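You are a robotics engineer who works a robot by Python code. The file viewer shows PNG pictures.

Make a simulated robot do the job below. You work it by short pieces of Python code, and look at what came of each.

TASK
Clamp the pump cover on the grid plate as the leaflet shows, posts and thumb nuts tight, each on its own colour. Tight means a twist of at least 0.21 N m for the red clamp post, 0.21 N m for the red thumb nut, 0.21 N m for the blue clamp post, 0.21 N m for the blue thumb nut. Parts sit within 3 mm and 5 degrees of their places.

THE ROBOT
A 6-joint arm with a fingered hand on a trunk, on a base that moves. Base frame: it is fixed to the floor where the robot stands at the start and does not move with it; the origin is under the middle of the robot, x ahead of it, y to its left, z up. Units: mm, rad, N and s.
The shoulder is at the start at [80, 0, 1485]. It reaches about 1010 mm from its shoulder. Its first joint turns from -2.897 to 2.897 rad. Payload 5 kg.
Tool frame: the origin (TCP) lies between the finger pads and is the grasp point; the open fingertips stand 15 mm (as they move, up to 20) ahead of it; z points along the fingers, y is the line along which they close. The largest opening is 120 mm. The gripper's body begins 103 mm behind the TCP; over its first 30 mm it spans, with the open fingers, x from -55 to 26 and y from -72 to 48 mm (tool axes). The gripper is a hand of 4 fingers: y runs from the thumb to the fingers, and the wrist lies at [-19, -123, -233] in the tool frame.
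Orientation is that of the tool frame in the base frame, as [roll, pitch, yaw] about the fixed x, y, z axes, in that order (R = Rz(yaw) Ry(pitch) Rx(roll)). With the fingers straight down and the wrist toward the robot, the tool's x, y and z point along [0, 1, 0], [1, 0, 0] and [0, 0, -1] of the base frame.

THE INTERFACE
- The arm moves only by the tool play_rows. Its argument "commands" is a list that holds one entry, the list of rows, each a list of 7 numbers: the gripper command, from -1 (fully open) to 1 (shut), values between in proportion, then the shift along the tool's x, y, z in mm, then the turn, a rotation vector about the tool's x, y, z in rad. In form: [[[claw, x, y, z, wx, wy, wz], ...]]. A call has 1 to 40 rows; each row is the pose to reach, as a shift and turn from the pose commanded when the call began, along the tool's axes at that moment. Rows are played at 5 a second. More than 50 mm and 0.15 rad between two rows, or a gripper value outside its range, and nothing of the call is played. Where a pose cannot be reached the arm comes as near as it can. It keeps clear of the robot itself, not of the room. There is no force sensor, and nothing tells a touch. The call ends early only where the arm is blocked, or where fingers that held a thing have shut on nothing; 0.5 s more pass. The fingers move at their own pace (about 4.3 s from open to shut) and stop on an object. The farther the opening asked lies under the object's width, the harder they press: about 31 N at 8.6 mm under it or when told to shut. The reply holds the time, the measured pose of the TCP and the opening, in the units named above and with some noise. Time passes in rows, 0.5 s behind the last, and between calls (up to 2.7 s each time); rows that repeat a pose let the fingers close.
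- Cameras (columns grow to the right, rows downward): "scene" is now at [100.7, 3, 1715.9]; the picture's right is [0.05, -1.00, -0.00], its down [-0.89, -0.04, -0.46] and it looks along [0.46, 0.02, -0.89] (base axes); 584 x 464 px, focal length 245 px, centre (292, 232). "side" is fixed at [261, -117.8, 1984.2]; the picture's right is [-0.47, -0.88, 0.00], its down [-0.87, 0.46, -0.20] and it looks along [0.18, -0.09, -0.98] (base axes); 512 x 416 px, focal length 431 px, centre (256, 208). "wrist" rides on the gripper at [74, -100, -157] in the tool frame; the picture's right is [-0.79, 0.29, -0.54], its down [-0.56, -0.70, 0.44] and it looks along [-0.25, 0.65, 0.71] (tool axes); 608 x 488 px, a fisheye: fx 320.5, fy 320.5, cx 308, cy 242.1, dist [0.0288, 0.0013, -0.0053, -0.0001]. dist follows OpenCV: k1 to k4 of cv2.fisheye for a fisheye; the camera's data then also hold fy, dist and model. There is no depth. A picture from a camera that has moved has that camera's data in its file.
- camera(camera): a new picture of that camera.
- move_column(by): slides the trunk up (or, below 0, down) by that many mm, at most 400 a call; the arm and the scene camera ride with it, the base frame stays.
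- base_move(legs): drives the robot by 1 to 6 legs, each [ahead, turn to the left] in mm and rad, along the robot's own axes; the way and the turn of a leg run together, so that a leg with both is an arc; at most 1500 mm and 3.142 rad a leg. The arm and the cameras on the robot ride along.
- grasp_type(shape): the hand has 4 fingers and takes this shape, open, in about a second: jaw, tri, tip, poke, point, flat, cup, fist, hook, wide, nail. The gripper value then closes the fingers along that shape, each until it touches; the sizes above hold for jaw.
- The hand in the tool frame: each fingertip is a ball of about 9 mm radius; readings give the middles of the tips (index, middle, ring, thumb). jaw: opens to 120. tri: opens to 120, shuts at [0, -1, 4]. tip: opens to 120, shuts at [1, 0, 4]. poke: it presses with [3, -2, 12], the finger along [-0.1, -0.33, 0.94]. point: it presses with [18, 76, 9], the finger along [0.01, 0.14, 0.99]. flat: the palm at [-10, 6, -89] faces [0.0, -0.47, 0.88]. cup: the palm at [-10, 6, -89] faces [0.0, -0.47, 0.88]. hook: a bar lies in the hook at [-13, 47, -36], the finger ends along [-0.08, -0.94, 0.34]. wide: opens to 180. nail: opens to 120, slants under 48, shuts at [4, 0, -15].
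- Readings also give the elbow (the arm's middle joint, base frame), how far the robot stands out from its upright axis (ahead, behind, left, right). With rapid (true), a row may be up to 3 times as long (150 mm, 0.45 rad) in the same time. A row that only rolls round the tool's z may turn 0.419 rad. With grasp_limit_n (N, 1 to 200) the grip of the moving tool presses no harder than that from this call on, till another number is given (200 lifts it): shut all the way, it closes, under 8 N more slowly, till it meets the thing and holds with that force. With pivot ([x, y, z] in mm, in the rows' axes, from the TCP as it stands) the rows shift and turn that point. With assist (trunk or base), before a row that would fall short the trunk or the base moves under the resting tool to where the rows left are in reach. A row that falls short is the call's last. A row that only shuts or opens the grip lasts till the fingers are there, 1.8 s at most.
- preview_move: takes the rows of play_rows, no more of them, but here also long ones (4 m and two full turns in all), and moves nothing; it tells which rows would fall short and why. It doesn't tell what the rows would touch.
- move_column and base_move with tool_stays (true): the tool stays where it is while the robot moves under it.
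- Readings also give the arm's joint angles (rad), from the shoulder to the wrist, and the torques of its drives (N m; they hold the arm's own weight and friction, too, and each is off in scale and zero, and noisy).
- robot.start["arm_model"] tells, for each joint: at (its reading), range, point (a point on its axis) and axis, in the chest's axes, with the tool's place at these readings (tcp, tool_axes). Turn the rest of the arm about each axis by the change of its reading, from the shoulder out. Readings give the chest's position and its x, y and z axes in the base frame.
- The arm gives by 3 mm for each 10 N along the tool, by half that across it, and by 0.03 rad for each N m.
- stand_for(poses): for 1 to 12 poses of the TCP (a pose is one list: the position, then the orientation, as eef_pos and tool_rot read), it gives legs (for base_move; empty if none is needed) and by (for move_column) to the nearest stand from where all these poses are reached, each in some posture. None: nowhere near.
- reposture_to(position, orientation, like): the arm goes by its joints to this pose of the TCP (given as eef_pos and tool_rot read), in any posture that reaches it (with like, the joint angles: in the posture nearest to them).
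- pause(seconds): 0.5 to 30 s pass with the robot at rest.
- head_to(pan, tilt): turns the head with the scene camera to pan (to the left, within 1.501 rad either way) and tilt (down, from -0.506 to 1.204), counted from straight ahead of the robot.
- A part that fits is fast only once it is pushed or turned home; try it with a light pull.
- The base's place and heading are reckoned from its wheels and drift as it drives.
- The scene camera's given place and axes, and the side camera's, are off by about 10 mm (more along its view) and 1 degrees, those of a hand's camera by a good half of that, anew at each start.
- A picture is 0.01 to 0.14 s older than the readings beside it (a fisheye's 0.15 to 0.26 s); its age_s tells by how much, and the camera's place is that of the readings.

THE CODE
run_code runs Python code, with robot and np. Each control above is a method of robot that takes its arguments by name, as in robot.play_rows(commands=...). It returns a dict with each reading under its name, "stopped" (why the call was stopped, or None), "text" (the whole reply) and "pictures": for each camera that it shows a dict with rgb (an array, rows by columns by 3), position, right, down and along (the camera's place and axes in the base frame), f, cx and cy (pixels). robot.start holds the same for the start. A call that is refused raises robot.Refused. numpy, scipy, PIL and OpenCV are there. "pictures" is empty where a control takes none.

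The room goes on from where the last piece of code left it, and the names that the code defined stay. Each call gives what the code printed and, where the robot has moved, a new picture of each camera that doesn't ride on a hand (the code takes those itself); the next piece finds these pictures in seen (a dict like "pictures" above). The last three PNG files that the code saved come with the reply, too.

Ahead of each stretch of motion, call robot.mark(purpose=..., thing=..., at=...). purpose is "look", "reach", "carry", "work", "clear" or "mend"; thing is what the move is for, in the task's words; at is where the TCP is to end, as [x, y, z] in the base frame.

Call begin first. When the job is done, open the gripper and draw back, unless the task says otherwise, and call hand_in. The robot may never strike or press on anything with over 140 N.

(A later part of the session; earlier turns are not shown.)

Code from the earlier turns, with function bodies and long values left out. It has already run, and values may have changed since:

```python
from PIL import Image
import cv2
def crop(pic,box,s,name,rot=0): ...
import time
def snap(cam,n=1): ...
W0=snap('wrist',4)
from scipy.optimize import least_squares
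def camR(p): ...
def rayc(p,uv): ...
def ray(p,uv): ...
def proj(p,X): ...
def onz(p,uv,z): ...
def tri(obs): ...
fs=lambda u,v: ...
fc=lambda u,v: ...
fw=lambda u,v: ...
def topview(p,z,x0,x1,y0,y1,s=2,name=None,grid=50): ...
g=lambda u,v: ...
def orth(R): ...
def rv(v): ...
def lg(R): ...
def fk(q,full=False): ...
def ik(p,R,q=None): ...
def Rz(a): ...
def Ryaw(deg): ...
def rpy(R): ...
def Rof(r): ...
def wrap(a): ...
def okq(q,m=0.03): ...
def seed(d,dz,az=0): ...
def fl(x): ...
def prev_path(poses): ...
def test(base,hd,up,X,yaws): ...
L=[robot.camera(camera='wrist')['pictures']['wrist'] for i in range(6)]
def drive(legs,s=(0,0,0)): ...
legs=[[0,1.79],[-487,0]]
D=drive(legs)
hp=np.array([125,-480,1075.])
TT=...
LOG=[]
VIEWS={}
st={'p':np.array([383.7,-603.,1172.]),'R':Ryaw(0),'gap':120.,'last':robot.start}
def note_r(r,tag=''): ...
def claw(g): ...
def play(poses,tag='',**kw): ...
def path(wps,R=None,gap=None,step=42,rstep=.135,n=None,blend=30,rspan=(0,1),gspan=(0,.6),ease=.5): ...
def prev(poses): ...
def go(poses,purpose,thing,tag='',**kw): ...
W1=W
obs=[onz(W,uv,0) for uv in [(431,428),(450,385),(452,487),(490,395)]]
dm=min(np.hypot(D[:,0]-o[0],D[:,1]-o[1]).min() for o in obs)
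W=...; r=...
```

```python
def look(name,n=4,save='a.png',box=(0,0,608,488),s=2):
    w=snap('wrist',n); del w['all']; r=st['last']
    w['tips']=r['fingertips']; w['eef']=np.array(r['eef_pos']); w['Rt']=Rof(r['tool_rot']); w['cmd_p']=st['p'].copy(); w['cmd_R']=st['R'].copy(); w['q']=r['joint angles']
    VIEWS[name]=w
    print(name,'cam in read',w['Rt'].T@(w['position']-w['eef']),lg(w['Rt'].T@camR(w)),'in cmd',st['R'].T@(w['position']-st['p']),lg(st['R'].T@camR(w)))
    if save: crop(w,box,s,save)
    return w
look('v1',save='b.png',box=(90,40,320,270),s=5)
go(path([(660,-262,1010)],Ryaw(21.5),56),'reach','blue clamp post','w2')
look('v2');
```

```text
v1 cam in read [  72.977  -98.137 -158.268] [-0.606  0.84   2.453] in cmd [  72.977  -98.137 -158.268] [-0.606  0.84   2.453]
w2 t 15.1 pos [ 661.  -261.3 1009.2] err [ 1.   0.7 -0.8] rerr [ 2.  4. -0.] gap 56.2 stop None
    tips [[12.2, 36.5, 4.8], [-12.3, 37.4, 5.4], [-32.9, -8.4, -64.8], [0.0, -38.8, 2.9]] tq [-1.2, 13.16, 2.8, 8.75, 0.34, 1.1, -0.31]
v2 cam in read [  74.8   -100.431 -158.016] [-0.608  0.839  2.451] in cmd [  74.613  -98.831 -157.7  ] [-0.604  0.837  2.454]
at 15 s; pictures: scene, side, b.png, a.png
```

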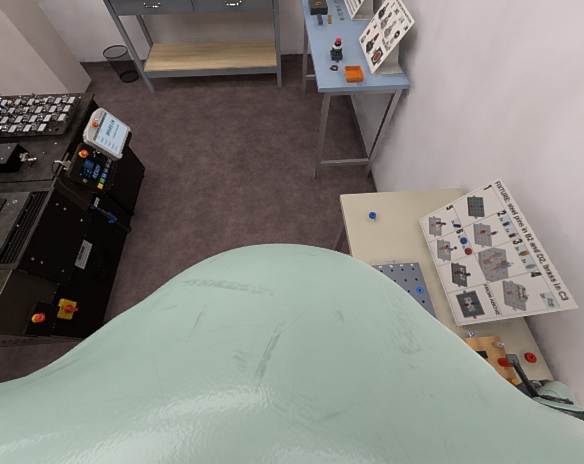

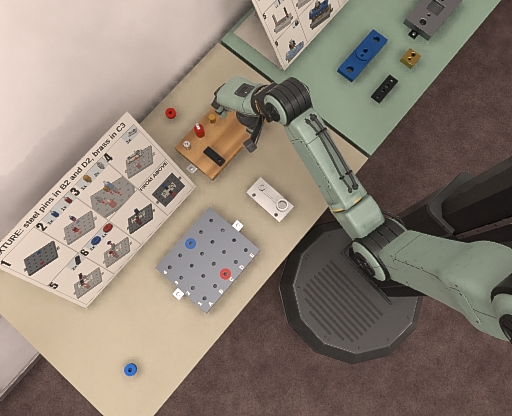

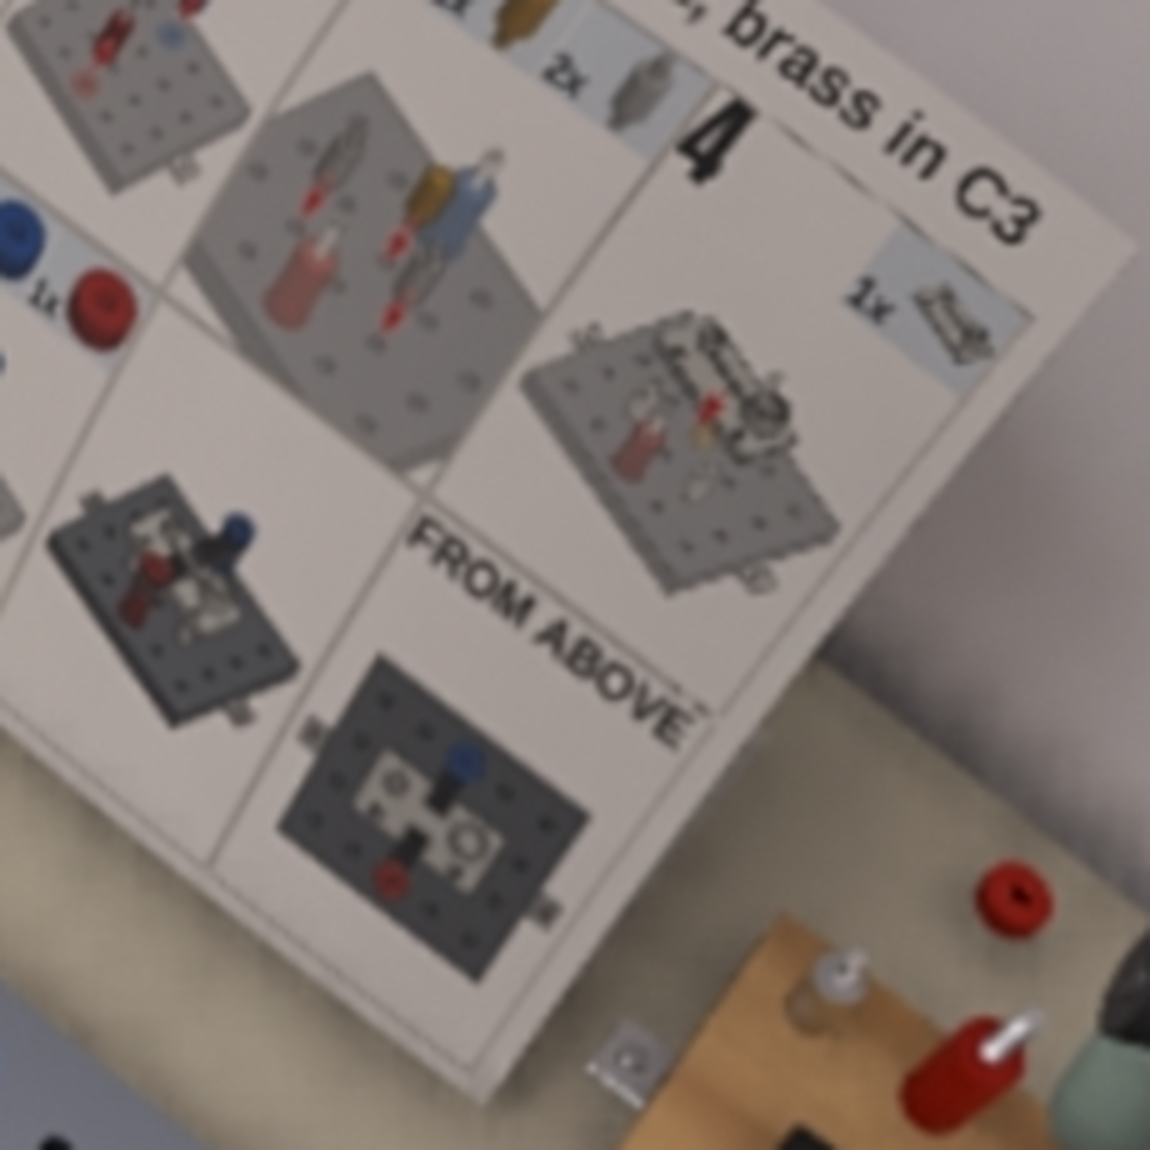

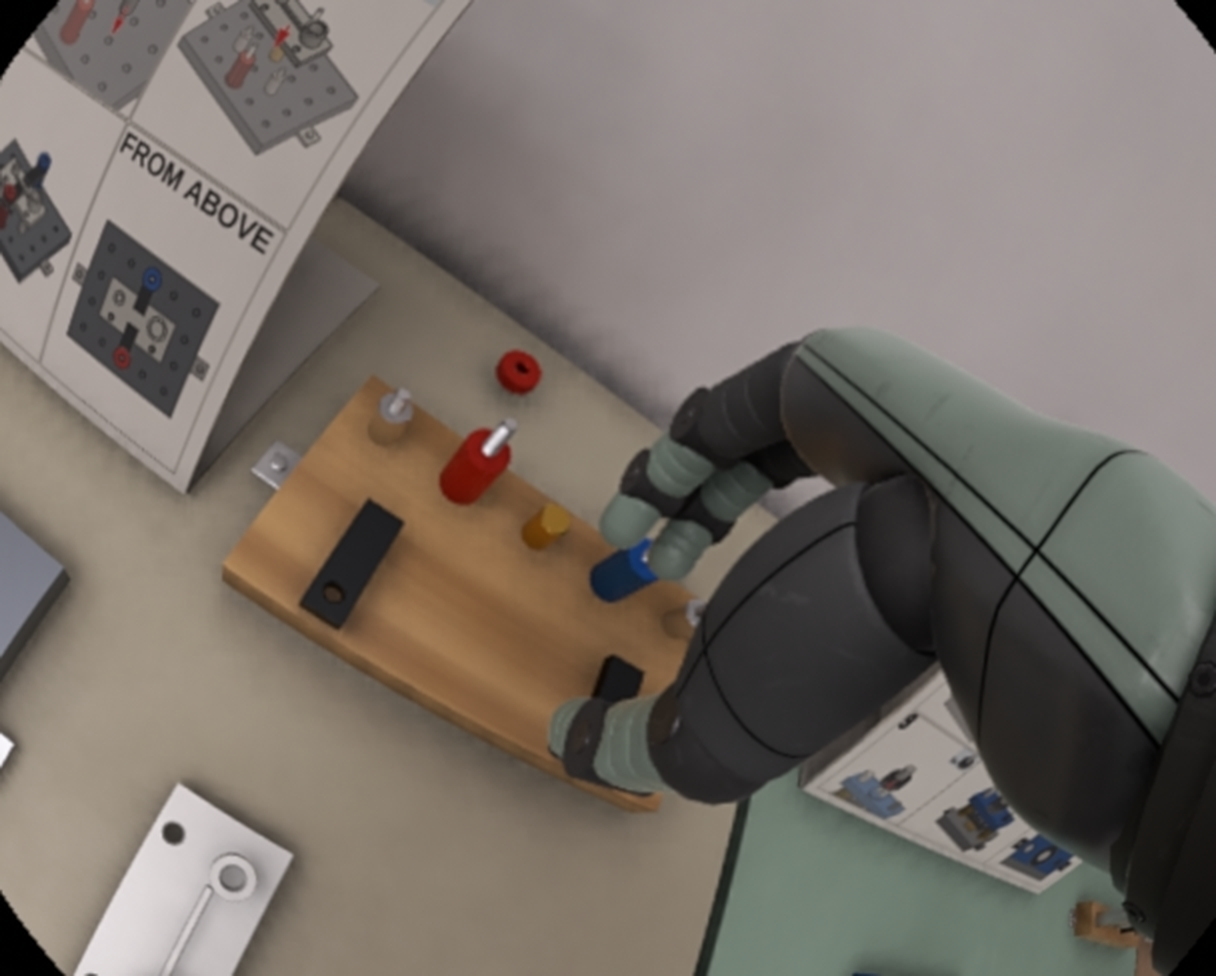

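```python
OBS={'v1':dict(A4=(77,433),B4=(116,468),C4=(157,505),D4=(202,541),E4=(249,578),A3=(37,474),B3=(76,511),C3=(119,548),D3=(164,587),E3=(213,625),B2=(36,556),C2=(80,596),D2=(127,636),E2=(177,676),C1=(41,645),D1=(89,688),E1=(141,729),ch1=(374,738),pc=(301,568),sh1=(481,587),rnut=(587,438),tc1=(494,447),tc4=(404,574),tb=(432,503),cc1=(380,707),cc2=(449,752),lb=(366,384),lr=(336,432),lc=(373,521)),
'v2':dict(ch1=(173,832),pc=(66,568),sh1=(333,592),rnut=(521,368),tc1=(374,376),tc4=(224,566),tb=(279,465),cc1=(181,783),cc2=(294,855),lb=(152,278),lr=(122,358),lc=(186,491))}
def corr(w,he,dv=None):
    q={k:w[k] for k in ('f','fy','cx','cy','dist','model','rgb','rgbf') if k in w}
    R=camR(w); p=w['position']+R@he[:3]; R=R@rv(he[3:6])
    if dv is not None: p=p+dv[:3]; R=rv(dv[3:6])@R
    q['position']=p; q['right'],q['down'],q['along']=R.T; return q
def hole(pl,name):
    return np.array(pl[:3])+Rz(pl[3])@np.array([(int(name[1])-2.5)*40,-('ABCDE'.index(name[0])-2)*40,0])
CP=np.array([73.7,-99.5,-158.3]); CR=rv([-.607,.839,2.453])
def toolcam(w,he):
    q=dict(w); q['position']=CP; q['right'],q['down'],q['along']=CR.T; return corr(q,he)
names=list(OBS['v2'])
X0=[tri([(VIEWS[v],np.array(OBS[v][k])/2) for v in OBS]) for k in names]
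for k,x in zip(names,X0): print(k,x)
tipobs=[((12.2,36.5,4.8),(624,524)),((-12.3,37.4,5.4),(672,557)),((8.2,68.2,4.2),(651,468)),((-14.2,69.7,4.7),(697,497)),((-36.6,68.6,1.0),(743,523)),((0.4,-68.7,1.4),(544,825)),((0,-38.8,2.9),(577,728))]
def res(x):
    he=x[:6];pl=x[6:10];X=dict(zip(names,x[10:].reshape(-1,3)));o=[he[:3]/5,he[3:]/.01]
    for v in OBS:
        c=corr(VIEWS[v],he)
        for k,uv in OBS[v].items(): o.append((proj(c,X[k] if k in X else hole(pl,k))-np.array(uv)/2)/.5)
    c=toolcam(VIEWS['v1'],he)
    for t,uv in tipobs: o.append((proj(c,t)-np.array(uv)/2)/1.5)
    return np.concatenate(o)
s=least_squares(res,np.r_[np.zeros(6),403,-53,878,.375,np.ravel([x[0] for x in X0])],x_scale='jac')
print(s.x[:10],np.sqrt(np.diag(np.linalg.inv(s.jac.T@s.jac)))[:10]); print(s.fun.round(1))
for k,x in zip(names,s.x[10:].reshape(-1,3)): print(k,x)
HE=s.x[:6]; PL=s.x[6:10]
crop(VIEWS['v2'],(140,160,380,400),5,'a.png')
```

```text
ch1 (array([ 513.69 , -224.832,  867.293]), [array([-0.2, -0.3]), array([0.3, 0.5])])
pc (array([ 538.583, -105.707,  872.327]), [array([0. , 0.4]), array([-0. , -0.6])])
sh1 (array([ 630.643, -186.709,  898.809]), [array([0. , 0.2]), array([-0. , -0.3])])
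rnut (array([ 823.52 , -129.392,  876.85 ]), [array([-0.1,  0.1]), array([ 0.1, -0.1])])
tc1 (array([722.354, -99.143, 887.884]), [array([ 0. , -0.1]), array([-0.1,  0.1])])
tc4 (array([ 602.653, -144.657,  869.4  ]), [array([ 0. , -0.9]), array([0. , 1.5])])
tb (array([ 658.854, -109.692,  862.537]), [array([-0.1,  0.4]), array([ 0.1, -0.6])])
cc1 (array([ 529.956, -211.048,  867.727]), [array([-0.1, -0.3]), array([0.2, 0.5])])
cc2 (array([ 548.532, -263.509,  869.3  ]), [array([-0., -0.]), array([0., 0.])])
lb (array([623.771, -31.597, 939.964]), [array([-0.3,  0.5]), array([ 0.4, -0.8])])
lr (array([604.379, -38.836, 901.51 ]), [array([-0.1,  0.3]), array([ 0.1, -0.5])])
lc (array([608.691, -98.915, 862.724]), [array([ 0. , -0.1]), array([-0. ,  0.1])])
[ -0.034  -1.684  -4.392  -0.     -0.008  -0.009 411.022 -43.198 880.949   0.395] [0.752 0.607 1.569 0.002 0.003 0.006 1.654 1.599 2.124 0.005]
[-0.  -0.3 -0.9 -0.  -0.8 -0.9  0.4  0.7 -0.2  0.5  0.4 -0.7  0.  -0.2  0.2 -0.6  0.2 -0.   0.1 -0.3 -0.4  0.5  0.5 -0.1  0.3  0.2  0.3  0.  -0.5 -0.1 -0.5
  0.1 -0.1 -0.1 -0.1  0.7 -0.1 -0.3 -0.3  0.  -0.2 -0.4 -0.   1.1  0.1  0.6  0.2 -0.1  0.4 -0.6 -0.  -2.6 -0.2  0.9 -0.2 -0.5  0.4  0.5 -0.5  0.9 -0.2  0.5
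  0.1 -0.4  0.1  0.3 -0.  -0.7 -0.  -0.4 -0.1  0.1 -0.2  0.4  0.1  1.7  0.1 -0.6  0.1  0.3 -0.2 -0.3  0.3 -0.6  0.1 -0.3 -0.   0.2 -1.5 -0.8  0.   0.1  0.6
 -0.7 -0.1 -0.2  0.   0.9  0.2 -0.3  0.6  0.9]
ch1 [ 509.262 -224.261  868.874]
pc [ 533.065 -104.36   873.179]
sh1 [ 627.717 -184.619  897.281]
rnut [ 822.424 -124.639  873.904]
tc1 [719.414 -95.088 886.235]
tc4 [ 598.671 -142.063  868.998]
tb [ 654.802 -106.729  861.039]
cc1 [ 525.527 -210.221  868.913]
cc2 [ 544.745 -263.09   870.462]
lb [618.437 -28.687 940.539]
lr [598.848 -36.22  901.996]
lc [603.872 -96.422 862.503]
at 15 s; pictures: a.png
```

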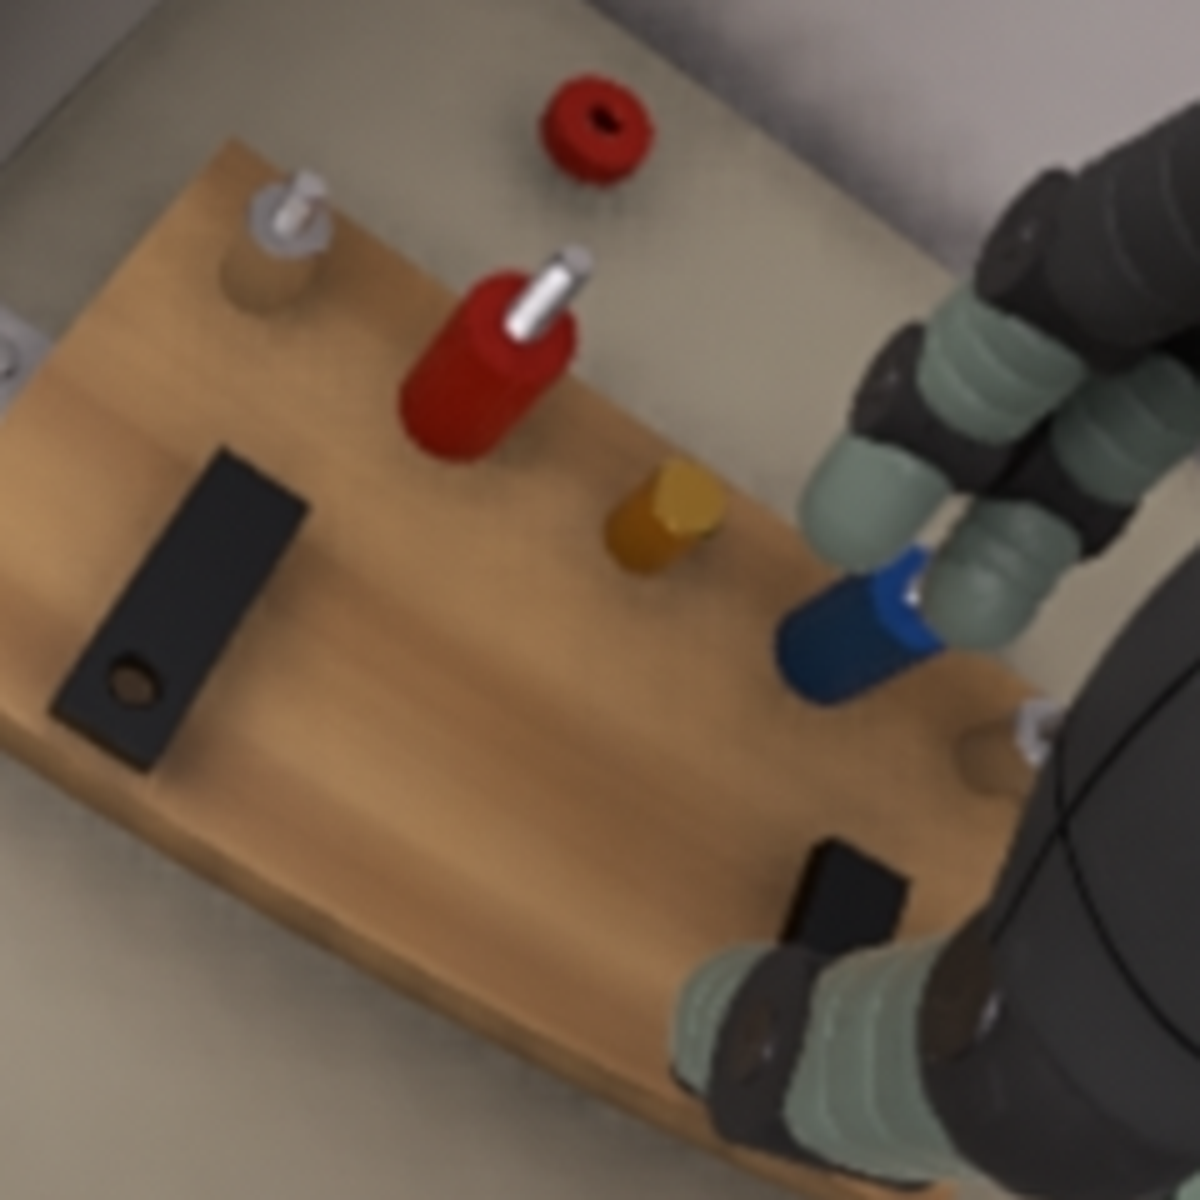

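```python
c=corr(VIEWS['v2'],HE); f=lambda u,v:np.array([140+u/5,160+v/5])
def height(c,X,uv):
    zs=np.arange(850,1000,.1); P_=np.c_[np.full_like(zs,X[0]),np.full_like(zs,X[1]),zs]; d=np.linalg.norm(proj(c,P_)-uv,axis=1); return zs[d.argmin()].round(1),d.min().round(1)
B={k:onz(c,f(*uv),886) for k,uv in dict(pin1=(263,274),rpost=(457,405),brass=(642,537),bpost=(828,650),pin2=(990,760)).items()}
print(B)
print(height(c,B['rpost'],f(525,325)),height(c,B['rpost'],f(575,262)),height(c,B['brass'],f(688,497)),height(c,B['pin1'],f(292,220)),height(c,B['pin1'],f(310,185)))
go(path([(B['bpost'][0],B['bpost'][1],972)],Ryaw(22.5),56),'reach','blue clamp post','w3')
look('v3');
```

```text
{'pin1': array([ 705.767, -125.944,  886.   ]), 'rpost': array([ 725.155, -172.034,  886.   ]), 'brass': array([ 742.233, -218.379,  886.   ]), 'bpost': array([ 763.143, -264.331,  886.   ]), 'pin2': array([ 780.258, -310.13 ,  886.   ])}
(np.float64(922.4), np.float64(0.6)) (np.float64(946.5), np.float64(0.4)) (np.float64(907.8), np.float64(0.1)) (np.float64(907.7), np.float64(0.2)) (np.float64(920.5), np.float64(0.2))
w3 t 16.3 pos [ 764.4 -263.6  972.2] err [1.257 0.731 0.2  ] rerr [-1.  3.  2.] gap 56.2 stop None
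    tips [[12.2, 36.5, 4.8], [-12.3, 37.4, 5.4], [-32.9, -8.4, -64.8], [0.0, -38.8, 2.9]] tq [-1.18, 17.54, 2.57, 10.09, 0.58, 1.08, -0.31]
v3 cam in read [  74.272  -99.964 -157.642] [-0.608  0.84   2.452] in cmd [  74.317  -98.068 -158.2  ] [-0.606  0.836  2.452]
at 16 s; pictures: scene, side, a.png
```

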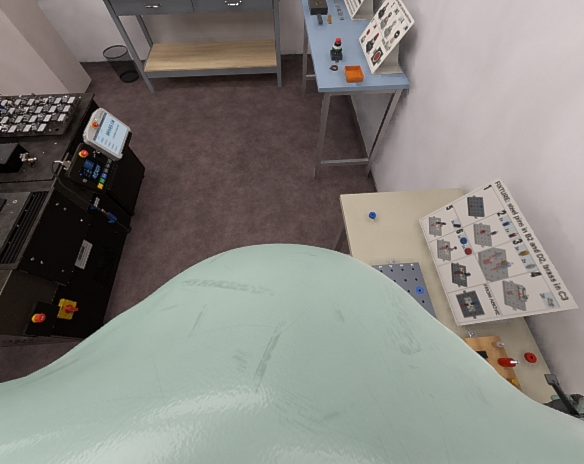

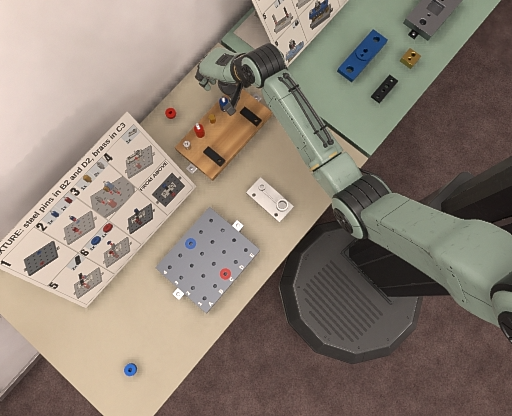

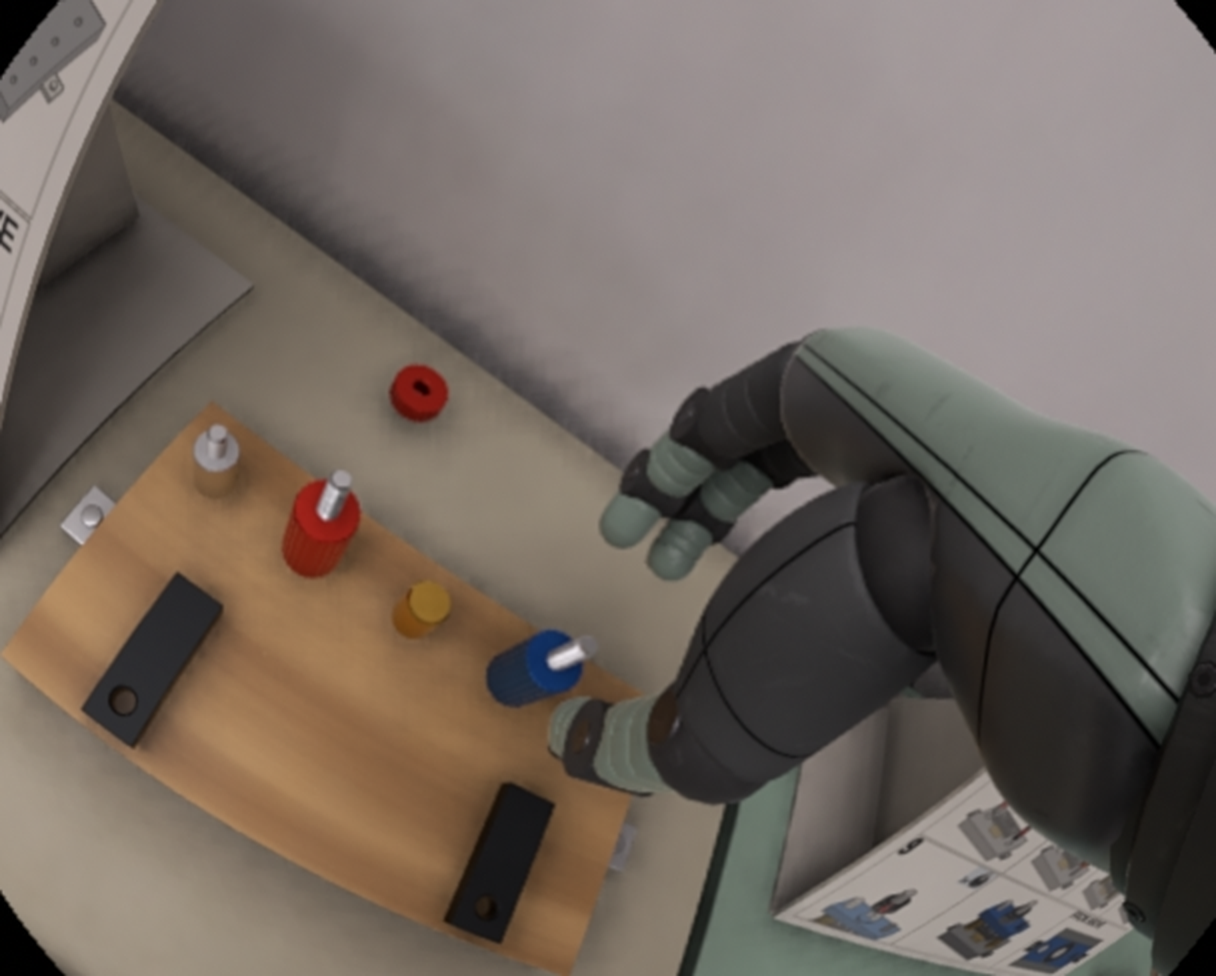

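```python
from scipy.ndimage import map_coordinates, gaussian_filter
import scipy.sparse as sp
PAR={}; PRI={}
def par(n,v,s=None):
    PAR[n]=np.array(v,float).ravel()
    if s is not None: PRI[n]=(PAR[n].copy(),np.ones_like(PAR[n])*s)
# primitives in a local frame; cam = camera position in that frame; give points and tangents
def circ(cam,c,r,part='all',n=16):
    c=np.array(c,float); a0=np.arctan2(cam[1]-c[1],cam[0]-c[0]); h=np.arccos(min(.99,r/np.hypot(*(cam[:2]-c[:2]))))
    a=a0+{'all':np.arange(n)*2*np.pi/n,'near':np.linspace(-h,h,n//2)*.88,'far':np.pi+np.linspace(-1,1,n//2)*(np.pi-h)*.92}[part]
    return c+r*np.c_[np.cos(a),np.sin(a),0*a],np.c_[-np.sin(a),np.cos(a),0*a]
def seg(a,b,n=8,m=.1):
    a=np.array(a,float);b=np.array(b,float);t=np.linspace(m,1-m,n)[:,None]
    return a+(b-a)*t,np.tile((b-a)/np.linalg.norm(b-a),(n,1))
def sides(cam,c,r,z0,z1,n=5):
    a0=np.arctan2(cam[1]-c[1],cam[0]-c[0]); h=np.arccos(min(.99,r/np.hypot(cam[0]-c[0],cam[1]-c[1])))
    return [seg((c[0]+r*np.cos(a),c[1]+r*np.sin(a),z0),(c[0]+r*np.cos(a),c[1]+r*np.sin(a),z1),n,.15) for a in (a0-h,a0+h)]
def boxe(cam,x0,x1,y0,y1,z0,z1,nx=8,ny=8,near='top'):
    o=[]
    for a,b,vis,n in [((x0,y0),(x0,y1),cam[0]<x0,ny),((x1,y0),(x1,y1),cam[0]>x1,ny),((x0,y0),(x1,y0),cam[1]<y0,nx),((x0,y1),(x1,y1),cam[1]>y1,nx)]:
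        z=z0 if (vis and near=='bottom') else z1; o.append(seg((*a,z),(*b,z),n,.12))
    return o
def m_plate(cam,d):
    o=[circ(cam,(x,y,0),d[0],n=10) for x in (-60,-20,20,60) for y in (-80,-40,0,40,80)]
    return o+[circ(cam,(x,0,0),d[1],n=20) for x in (-60,60)]+boxe(cam,-d[2],d[2],-d[3],d[3],-18,0,12,12)
def m_tray(cam,d): return boxe(cam,-d[0],d[0],-d[1],d[1],-20,0,12,20)[1:]
def m_post(cam,d): return [circ(cam,(0,0,0),d[0],'near',24),circ(cam,(0,0,d[1]),d[0],'far',24),circ(cam,(0,0,d[1]),d[2],'near',12)]+sides(cam,(0,0),d[0],0,d[1],6)+sides(cam,(0,0),d[2],d[1],d[1]+12,3)
def m_brass(cam,d): return [circ(cam,(0,0,0),d[0],'near'),circ(cam,(0,0,d[1]),d[0])]+sides(cam,(0,0),d[0],0,d[1],3)
def m_pin(cam,d): return [circ(cam,(0,0,0),d[0],'near'),circ(cam,(0,0,d[1]),d[0],n=20)]+sides(cam,(0,0),d[0],0,d[1],3)
def m_strap(cam,d): return boxe(cam,-d[0],d[1],-d[2],d[2],0,d[3],10,5,'bottom')
def m_cover(cam,d): return boxe(cam,-d[0],d[0],-d[1],d[1],-8,0,12,8)+[circ(cam,(x,d[2],0),d[3],n=12) for x in (-40,40)]
def m_nut(cam,d): return [circ(cam,(0,0,0),d[0],'near',24),circ(cam,(0,0,d[1]),d[0],'far',24)]+sides(cam,(0,0),d[0],0,d[1],2)
MOD=dict(plate=m_plate,tray=m_tray,post=m_post,brass=m_brass,pin=m_pin,strap=m_strap,cover=m_cover,nut=m_nut)
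par('he',[0]*6,[5,5,5,.01,.01,.01]); PAR['he']=HE.copy(); par('intr',[0,0,0],[1,1,1])
par('D_plate',[4.6,14,85,102],3); par('D_tray',[70,122],5); par('D_post',[12,36,4],2); par('D_brass',[9,22],2); par('D_pin',[9,22],2); par('D_strap',[12,54,11,8],3); par('D_cover',[59,29,20,4.7],3); par('D_nut',[16,12],3)
par('plate',PL,100); par('tz',[886],20); par('table',[860],20); par('tray',[699,-237,.39],100)
for k in B: par(k,B[k][:2],100)
par('s1',[627.7,-184.6,.39],100); par('s2',[685,-323,.39],100); par('cover',[480,-258,869,.39],100); par('rnut',[822,-124.6],100)
I3=np.eye(3)
OBJ={'plate':('plate',['plate'],lambda P,c:(P['plate'][:3],Rz(P['plate'][3]))),'cover':('cover',['cover'],lambda P,c:(P['cover'][:3],Rz(P['cover'][3]))),
'rnut':('nut',['rnut','table'],lambda P,c:(np.r_[P['rnut'],P['table']],I3))}
for k,m in dict(tray='tray',s1='strap',s2='strap').items(): OBJ[k]=(m,[k,'tz'],lambda P,c,k=k:(np.r_[P[k][:2],P['tz']],Rz(P[k][2])))
for k,m in dict(pin1='pin',pin2='pin',brass='brass',rpost='post',bpost='post').items(): OBJ[k]=(m,[k,'tz'],lambda P,c,k=k:(np.r_[P[k],P['tz']],I3))
def vcam(v,P=PAR):
    if 'd_'+v not in P: par('d_'+v,[0]*6,[.5,.5,.5,.0015,.0015,.0015])
    c=corr(VIEWS[v],P['he'],P['d_'+v]); i=P['intr']; c['f']+=i[0];c['fy']+=i[0];c['cx']+=i[1];c['cy']+=i[2]; return c
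def opts(v,o,P=PAR,tan=False):
    c=vcam(v,P); m,_,fp=OBJ[o]; p,R=fp(P,c); L=MOD[m](R.T@(c['position']-p),P['D_'+m.split('_')[0]])
    X=np.vstack([l[0] for l in L])@R.T+p; uv=proj(c,X)
    if not tan: return uv
    t=proj(c,X+.05*np.vstack([l[1] for l in L])@R.T)-uv; t/=np.linalg.norm(t,axis=1)[:,None]+1e-12
    return uv,np.c_[t[:,1],-t[:,0]]
def mkmask(polys):
    m=np.ones((488,608),np.uint8)
    for p in polys: cv2.fillPoly(m,[np.int32(np.array(p)/2)],0)
    yy,xx=np.mgrid[:488,:608]; m[np.hypot(xx-308,yy-242)>358]=0; m[:2]=0;m[-2:]=0;m[:,:2]=0;m[:,-2:]=0
    return cv2.erode(m,np.ones((5,5),np.uint8))
HAND56=[(1216,976),(1216,490),(1130,445),(1030,405),(880,325),(815,325),(690,388),(665,435),(628,455),(596,520),(610,550),(645,552),(660,582),(700,590),(665,685),(605,698),(565,695),(545,740),(570,785),(720,808),(810,765),(925,670),(980,800),(1100,880),(1140,976)]
M56=mkmask([HAND56]); MEAS={}; PTS={}
def measure(v,o,r=3,thr=2.5,mask=None):
    w=VIEWS[v]; mask=w.get('mask',M56) if mask is None else mask
    if 'g' not in w: w['g']=gaussian_filter(w['rgbf'],(.5,.5,0))
    uv,n=opts(v,o,tan=True); t=np.c_[-n[:,1],n[:,0]]; s=np.arange(-r-.5,r+.51,.25)
    prof=0
    for dt in (-.7,0,.7):
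        Q=uv[:,None]+n[:,None]*s[None,:,None]+dt*t[:,None]-.5
        prof=prof+np.stack([map_coordinates(w['g'][...,k],[Q[...,1],Q[...,0]],order=1,mode='nearest') for k in range(3)],-1)/3
    G=np.linalg.norm(prof[:,4:]-prof[:,:-4],axis=-1); s=s[2:-2]; j=(G*np.exp(-.5*(s/r)**2)).argmax(1); idx=[];M=[]
    for i in range(len(uv)):
        u,vv=int(uv[i,0]),int(uv[i,1])
        if not(0<=u<608 and 0<=vv<488 and mask[vv,u]): continue
        k=j[i]
        while 0<k<len(s)-1 and max(G[i,k-1],G[i,k+1])>G[i,k]: k+=1 if G[i,k+1]>G[i,k-1] else -1
        if k in(0,len(s)-1) or G[i,k]<thr: continue
        a,b=max(0,k-4),min(len(s),k+5); ww=np.maximum(G[i,a:b]-.8*G[i,k],0)
        idx.append(i);M.append(uv[i]+n[i]*(ww@s[a:b])/ww.sum())
    if len(idx)>=4: MEAS[v,o]=(np.array(idx),np.array(M),n[idx])
    else: MEAS.pop((v,o),None)
def eres(k,P):
    idx,M,n=MEAS[k]; return ((opts(*k,P)[idx]-M)*n).sum(1)/.4
EXTRA={}
def solve(keys=None,free=None,it=4,extra=True,show=False):
    keys=[k for k in (MEAS if keys is None else keys) if k in MEAS]
    blocks=[(lambda P,k=k:eres(k,P),['he','intr','d_'+k[0],'D_'+OBJ[k[1]][0].split('_')[0]]+OBJ[k[1]][1],True) for k in keys]
    if extra: blocks+=[(f,d,True) for f,d in EXTRA.values()]
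    names=sorted({n for b in blocks for n in b[1] if free is None or n in free})
    off=dict(zip(names,np.r_[0,np.cumsum([len(PAR[n]) for n in names])])); N=sum(len(PAR[n]) for n in names)
    blocks+=[(lambda P,n=n:(P[n]-PRI[n][0])/PRI[n][1],[n],False) for n in names if n in PRI]
    for _ in range(it):
        Hh=np.eye(N)*1e-9; g=np.zeros(N); allr=[]
        for f,deps,rob in blocks:
            if not any(n in off for n in deps): continue
            r0=f(PAR); cols=[];J=[]
            for n in deps:
                if n not in off: continue
                for i in range(len(PAR[n])):
                    PAR[n][i]+=1e-5; J.append((f(PAR)-r0)/1e-5); PAR[n][i]-=1e-5; cols.append(off[n]+i)
            J=np.array(J).T; w=1/(1+(r0/1.3)**2) if rob else np.ones_like(r0)
            Hh[np.ix_(cols,cols)]+=J.T@(J*w[:,None]); g[cols]+=J.T@(w*r0)
            if rob: allr.append(r0)
        dx=-np.linalg.solve(Hh,g)
        for n in names: PAR[n]=PAR[n]+dx[off[n]:off[n]+len(PAR[n])]
    sd=np.sqrt(np.diag(np.linalg.inv(Hh)))
    if show:
        print('med res px',np.median(np.abs(np.concatenate(allr)))*.4)
        for n in names:
            if show is True or n in show: print(' ',n,PAR[n],'+-',sd[off[n]:off[n]+len(PAR[n])])
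def overlay(v,objs,name,box=(0,0,608,488),s=2):
    im=np.array(Image.fromarray(VIEWS[v]['rgb']).crop(box).resize((int((box[2]-box[0])*s),int((box[3]-box[1])*s)),Image.BICUBIC))
    for o in objs:
        uv=opts(v,o); used=MEAS[v,o][0] if (v,o) in MEAS else []
        for i,p in enumerate(uv): cv2.circle(im,tuple(int(x) for x in (p-box[:2])*s),1 if s<4 else 2,(0,255,0) if i in used else (255,255,0),-1)
    Image.fromarray(im).save(name)
EXTRA['tips']=(lambda P:np.concatenate([(proj(toolcam(VIEWS['v1'],P['he']),t)+P['intr'][1:]-np.array(uv)/2)/1.5 for t,uv in tipobs]),['he','intr'])
t0=time.time()
for rr in (6,5,4,3,2):
    for v in ('v1','v2','v3'):
        for o in OBJ: measure(v,o,rr)
    solve(it=3,show=rr==2)
print(time.time()-t0)
overlay('v1',OBJ,'a.png',(0,180,380,470),4);overlay('v2',OBJ,'b.png',(0,160,380,488),4);overlay('v3',OBJ,'c.png',(0,170,340,488),4)
```

```text
med res px 0.13463255743422028
  D_brass [ 7.991 26.189] +- [0.073 0.384]
  D_cover [60.225 28.859 19.953  4.533] +- [0.164 0.108 0.144 0.081]
  D_nut [14.416  9.146] +- [0.128 0.42 ]
  D_pin [ 8.679 24.477] +- [0.062 0.268]
  D_plate [  4.348  14.238  87.99  104.624] +- [0.046 0.089 0.184 0.173]
  D_post [12.094 38.92   2.992] +- [0.06  0.269 0.086]
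  D_strap [ 9.833 51.832 10.86   8.627] +- [2.124 2.124 0.069 0.358]
  D_tray [ 69.91  124.163] +- [4.993 0.41 ]
  bpost [ 762.373 -265.625] +- [1.318 0.718]
  brass [ 742.05  -219.507] +- [1.309 0.675]
  cover [ 478.41  -259.858  868.94     0.362] +- [1.286 0.956 1.726 0.004]
  d_v1 [ 0.095  0.311 -0.175  0.    -0.    -0.   ] +- [0.44  0.457 0.434 0.001 0.001 0.001]
  d_v2 [ 0.22  -0.346  0.462 -0.001 -0.001  0.   ] +- [0.364 0.369 0.35  0.001 0.001 0.001]
  d_v3 [-0.315  0.035 -0.288  0.     0.001  0.   ] +- [0.421 0.436 0.41  0.001 0.001 0.001]
  he [-0.392 -2.428 -4.103 -0.003 -0.005 -0.017] +- [0.587 0.802 1.654 0.003 0.003 0.003]
  intr [-0.507  0.735 -0.404] +- [0.734 0.849 0.841]
  pin1 [ 704.32  -127.757] +- [1.341 0.708]
  pin2 [ 780.683 -311.007] +- [1.392 0.818]
  plate [409.944 -45.276 879.126   0.396] +- [1.54  1.093 1.741 0.003]
  rnut [ 822.532 -125.951] +- [1.652 0.9  ]
  rpost [ 723.846 -173.388] +- [1.306 0.67 ]
  s1 [ 627.616 -186.874    0.398] +- [2.323 1.071 0.005]
  s2 [ 685.2   -324.9      0.398] +- [2.336 1.117 0.006]
  table [863.898] +- [1.878]
  tray [ 703.653 -235.763    0.396] +- [4.796 2.047 0.004]
  tz [884.051] +- [1.617]
2.538008213043213
at 16 s; pictures: a.png, b.png, c.png
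```

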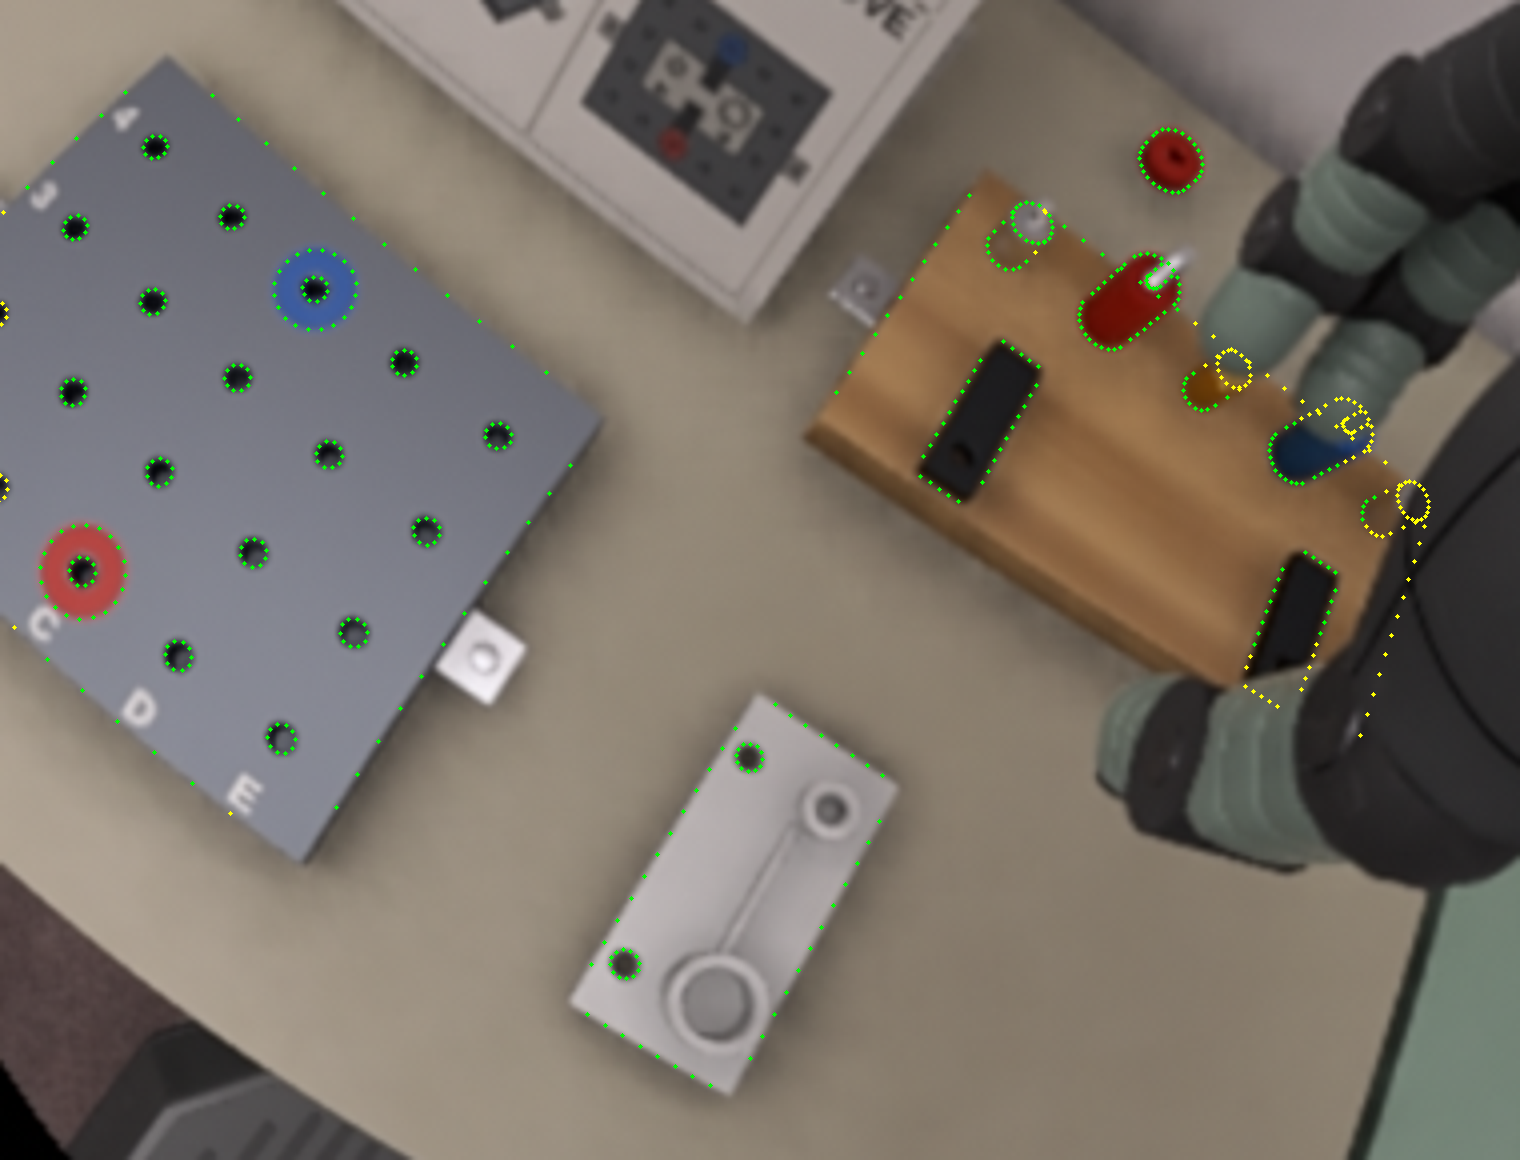

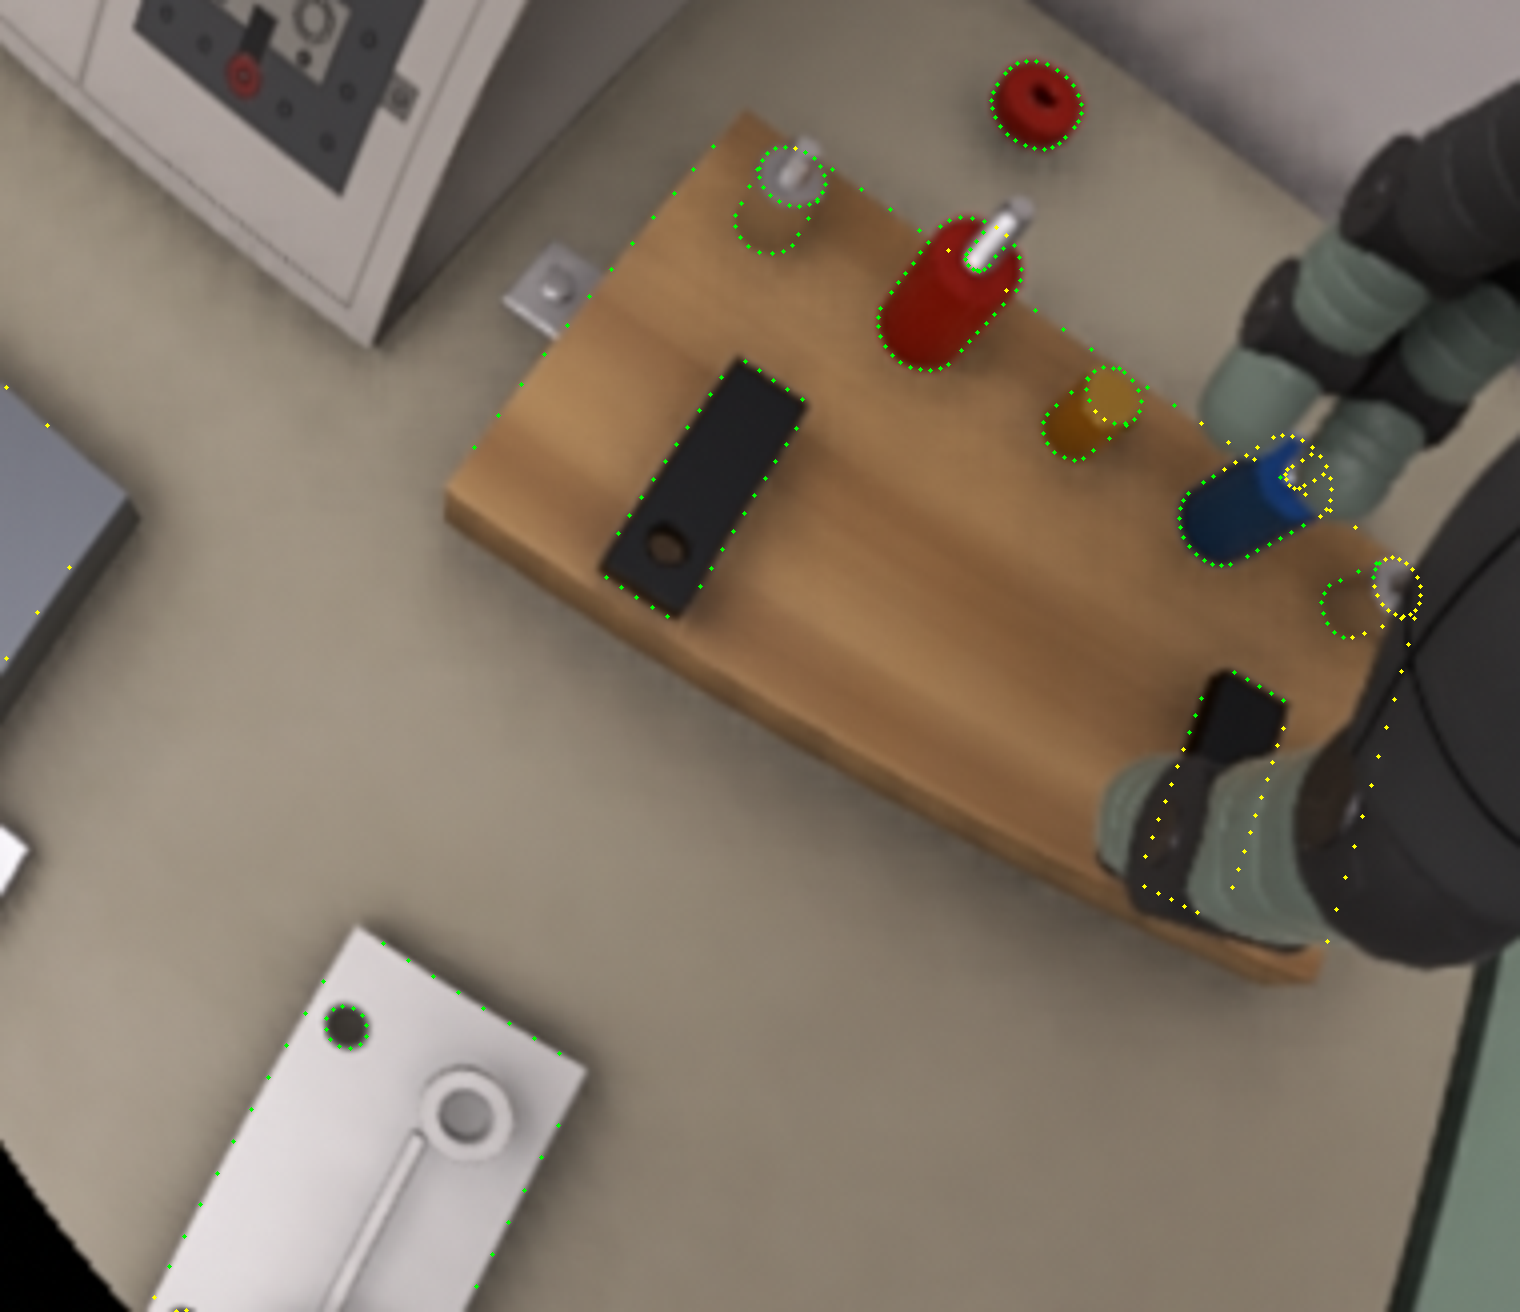

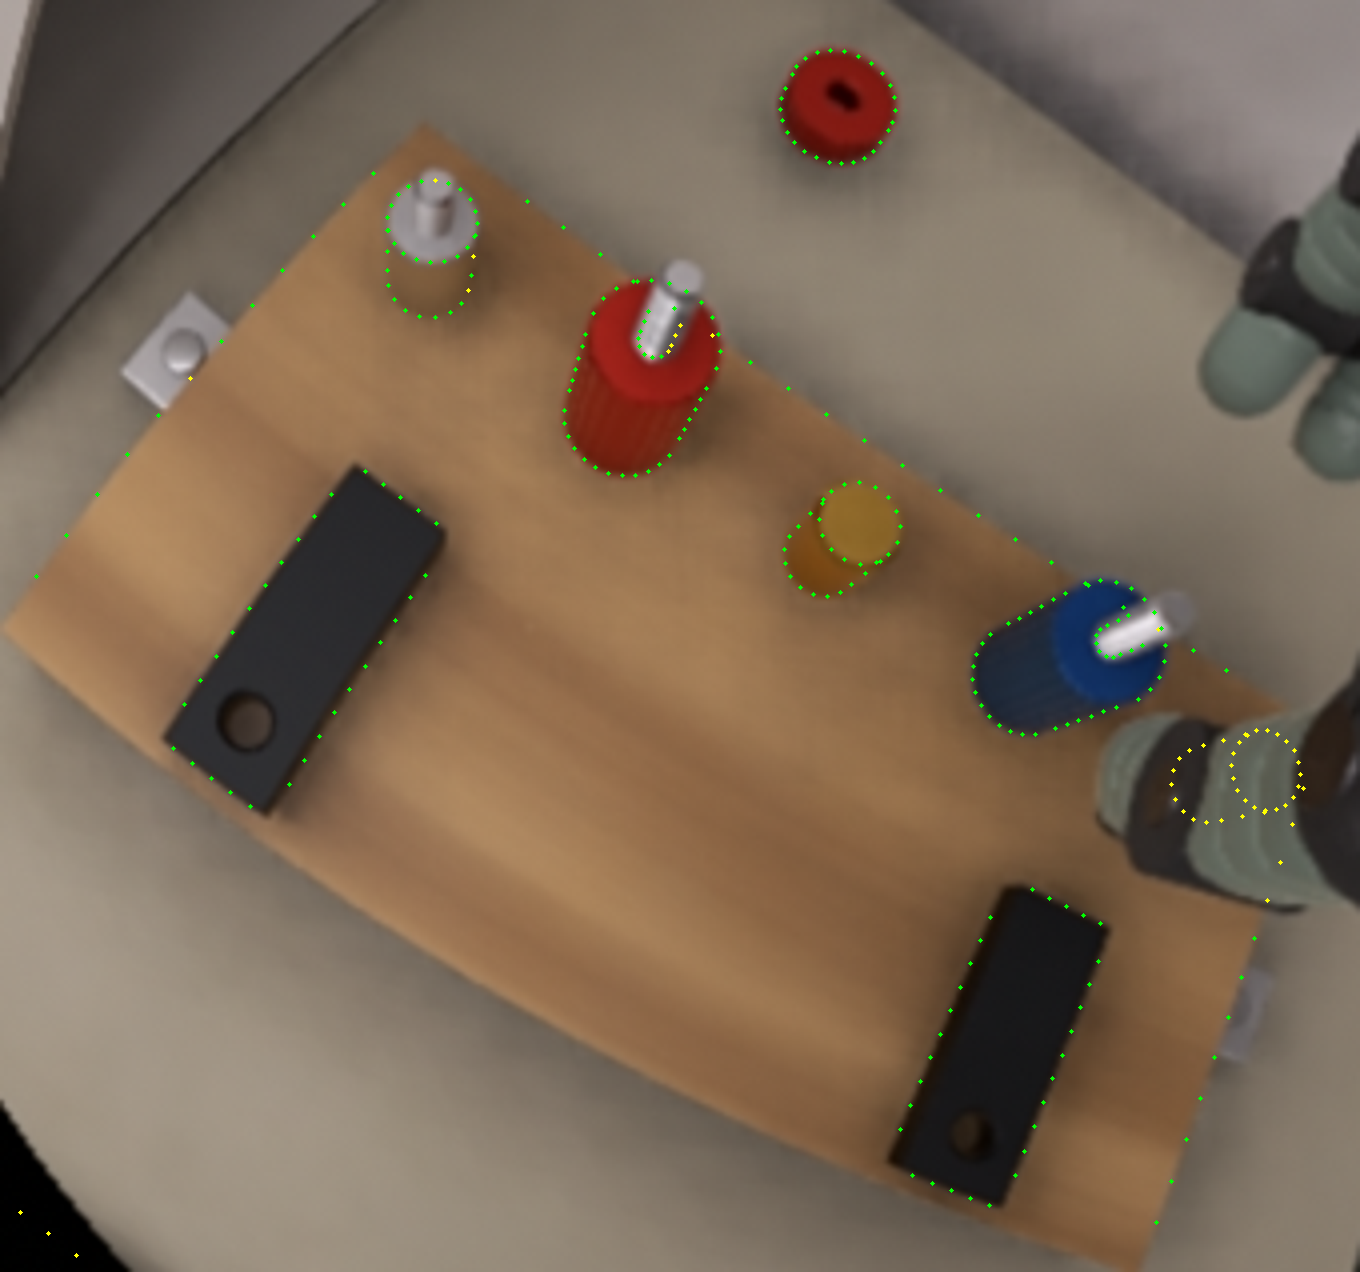

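```python
st['p']=st['p']+[1.0,.6,-.2]; st['R']=rv([0,.003,.001])@st['R']
def tcp_for(X,R,off): return np.array(X,float)-R@np.array(off,float)
R=Ryaw(22.5); tgt=tcp_for([*PAR['bpost'],915],R,[0,1,0])
ps=path([tgt],R,38,step=20,gspan=(0,1)); ps+=[(tgt,R,0)]
go(ps,'reach','blue clamp post','grip')
look('v4',save='a.png',box=(180,200,420,420),s=5);
```

```text
grip t 18.7 pos [ 760.6 -264.4  915.3] err [-0.85   1.608  0.3  ] rerr [ 2. -3.  3.] gap 20.9 stop None
    tips [[11.4, 18.7, 4.2], [-11.7, 20.0, 4.3], [-33.5, -7.4, -72.9], [1.3, -13.6, 2.0]] tq [0.09, 18.27, 2.77, 10.07, 0.62, 1.08, -0.27]
v4 cam in read [  73.723  -98.114 -159.18 ] [-0.608  0.833  2.454] in cmd [  75.127  -99.039 -159.2  ] [-0.606  0.838  2.451]
at 19 s; pictures: scene, side, a.png
```

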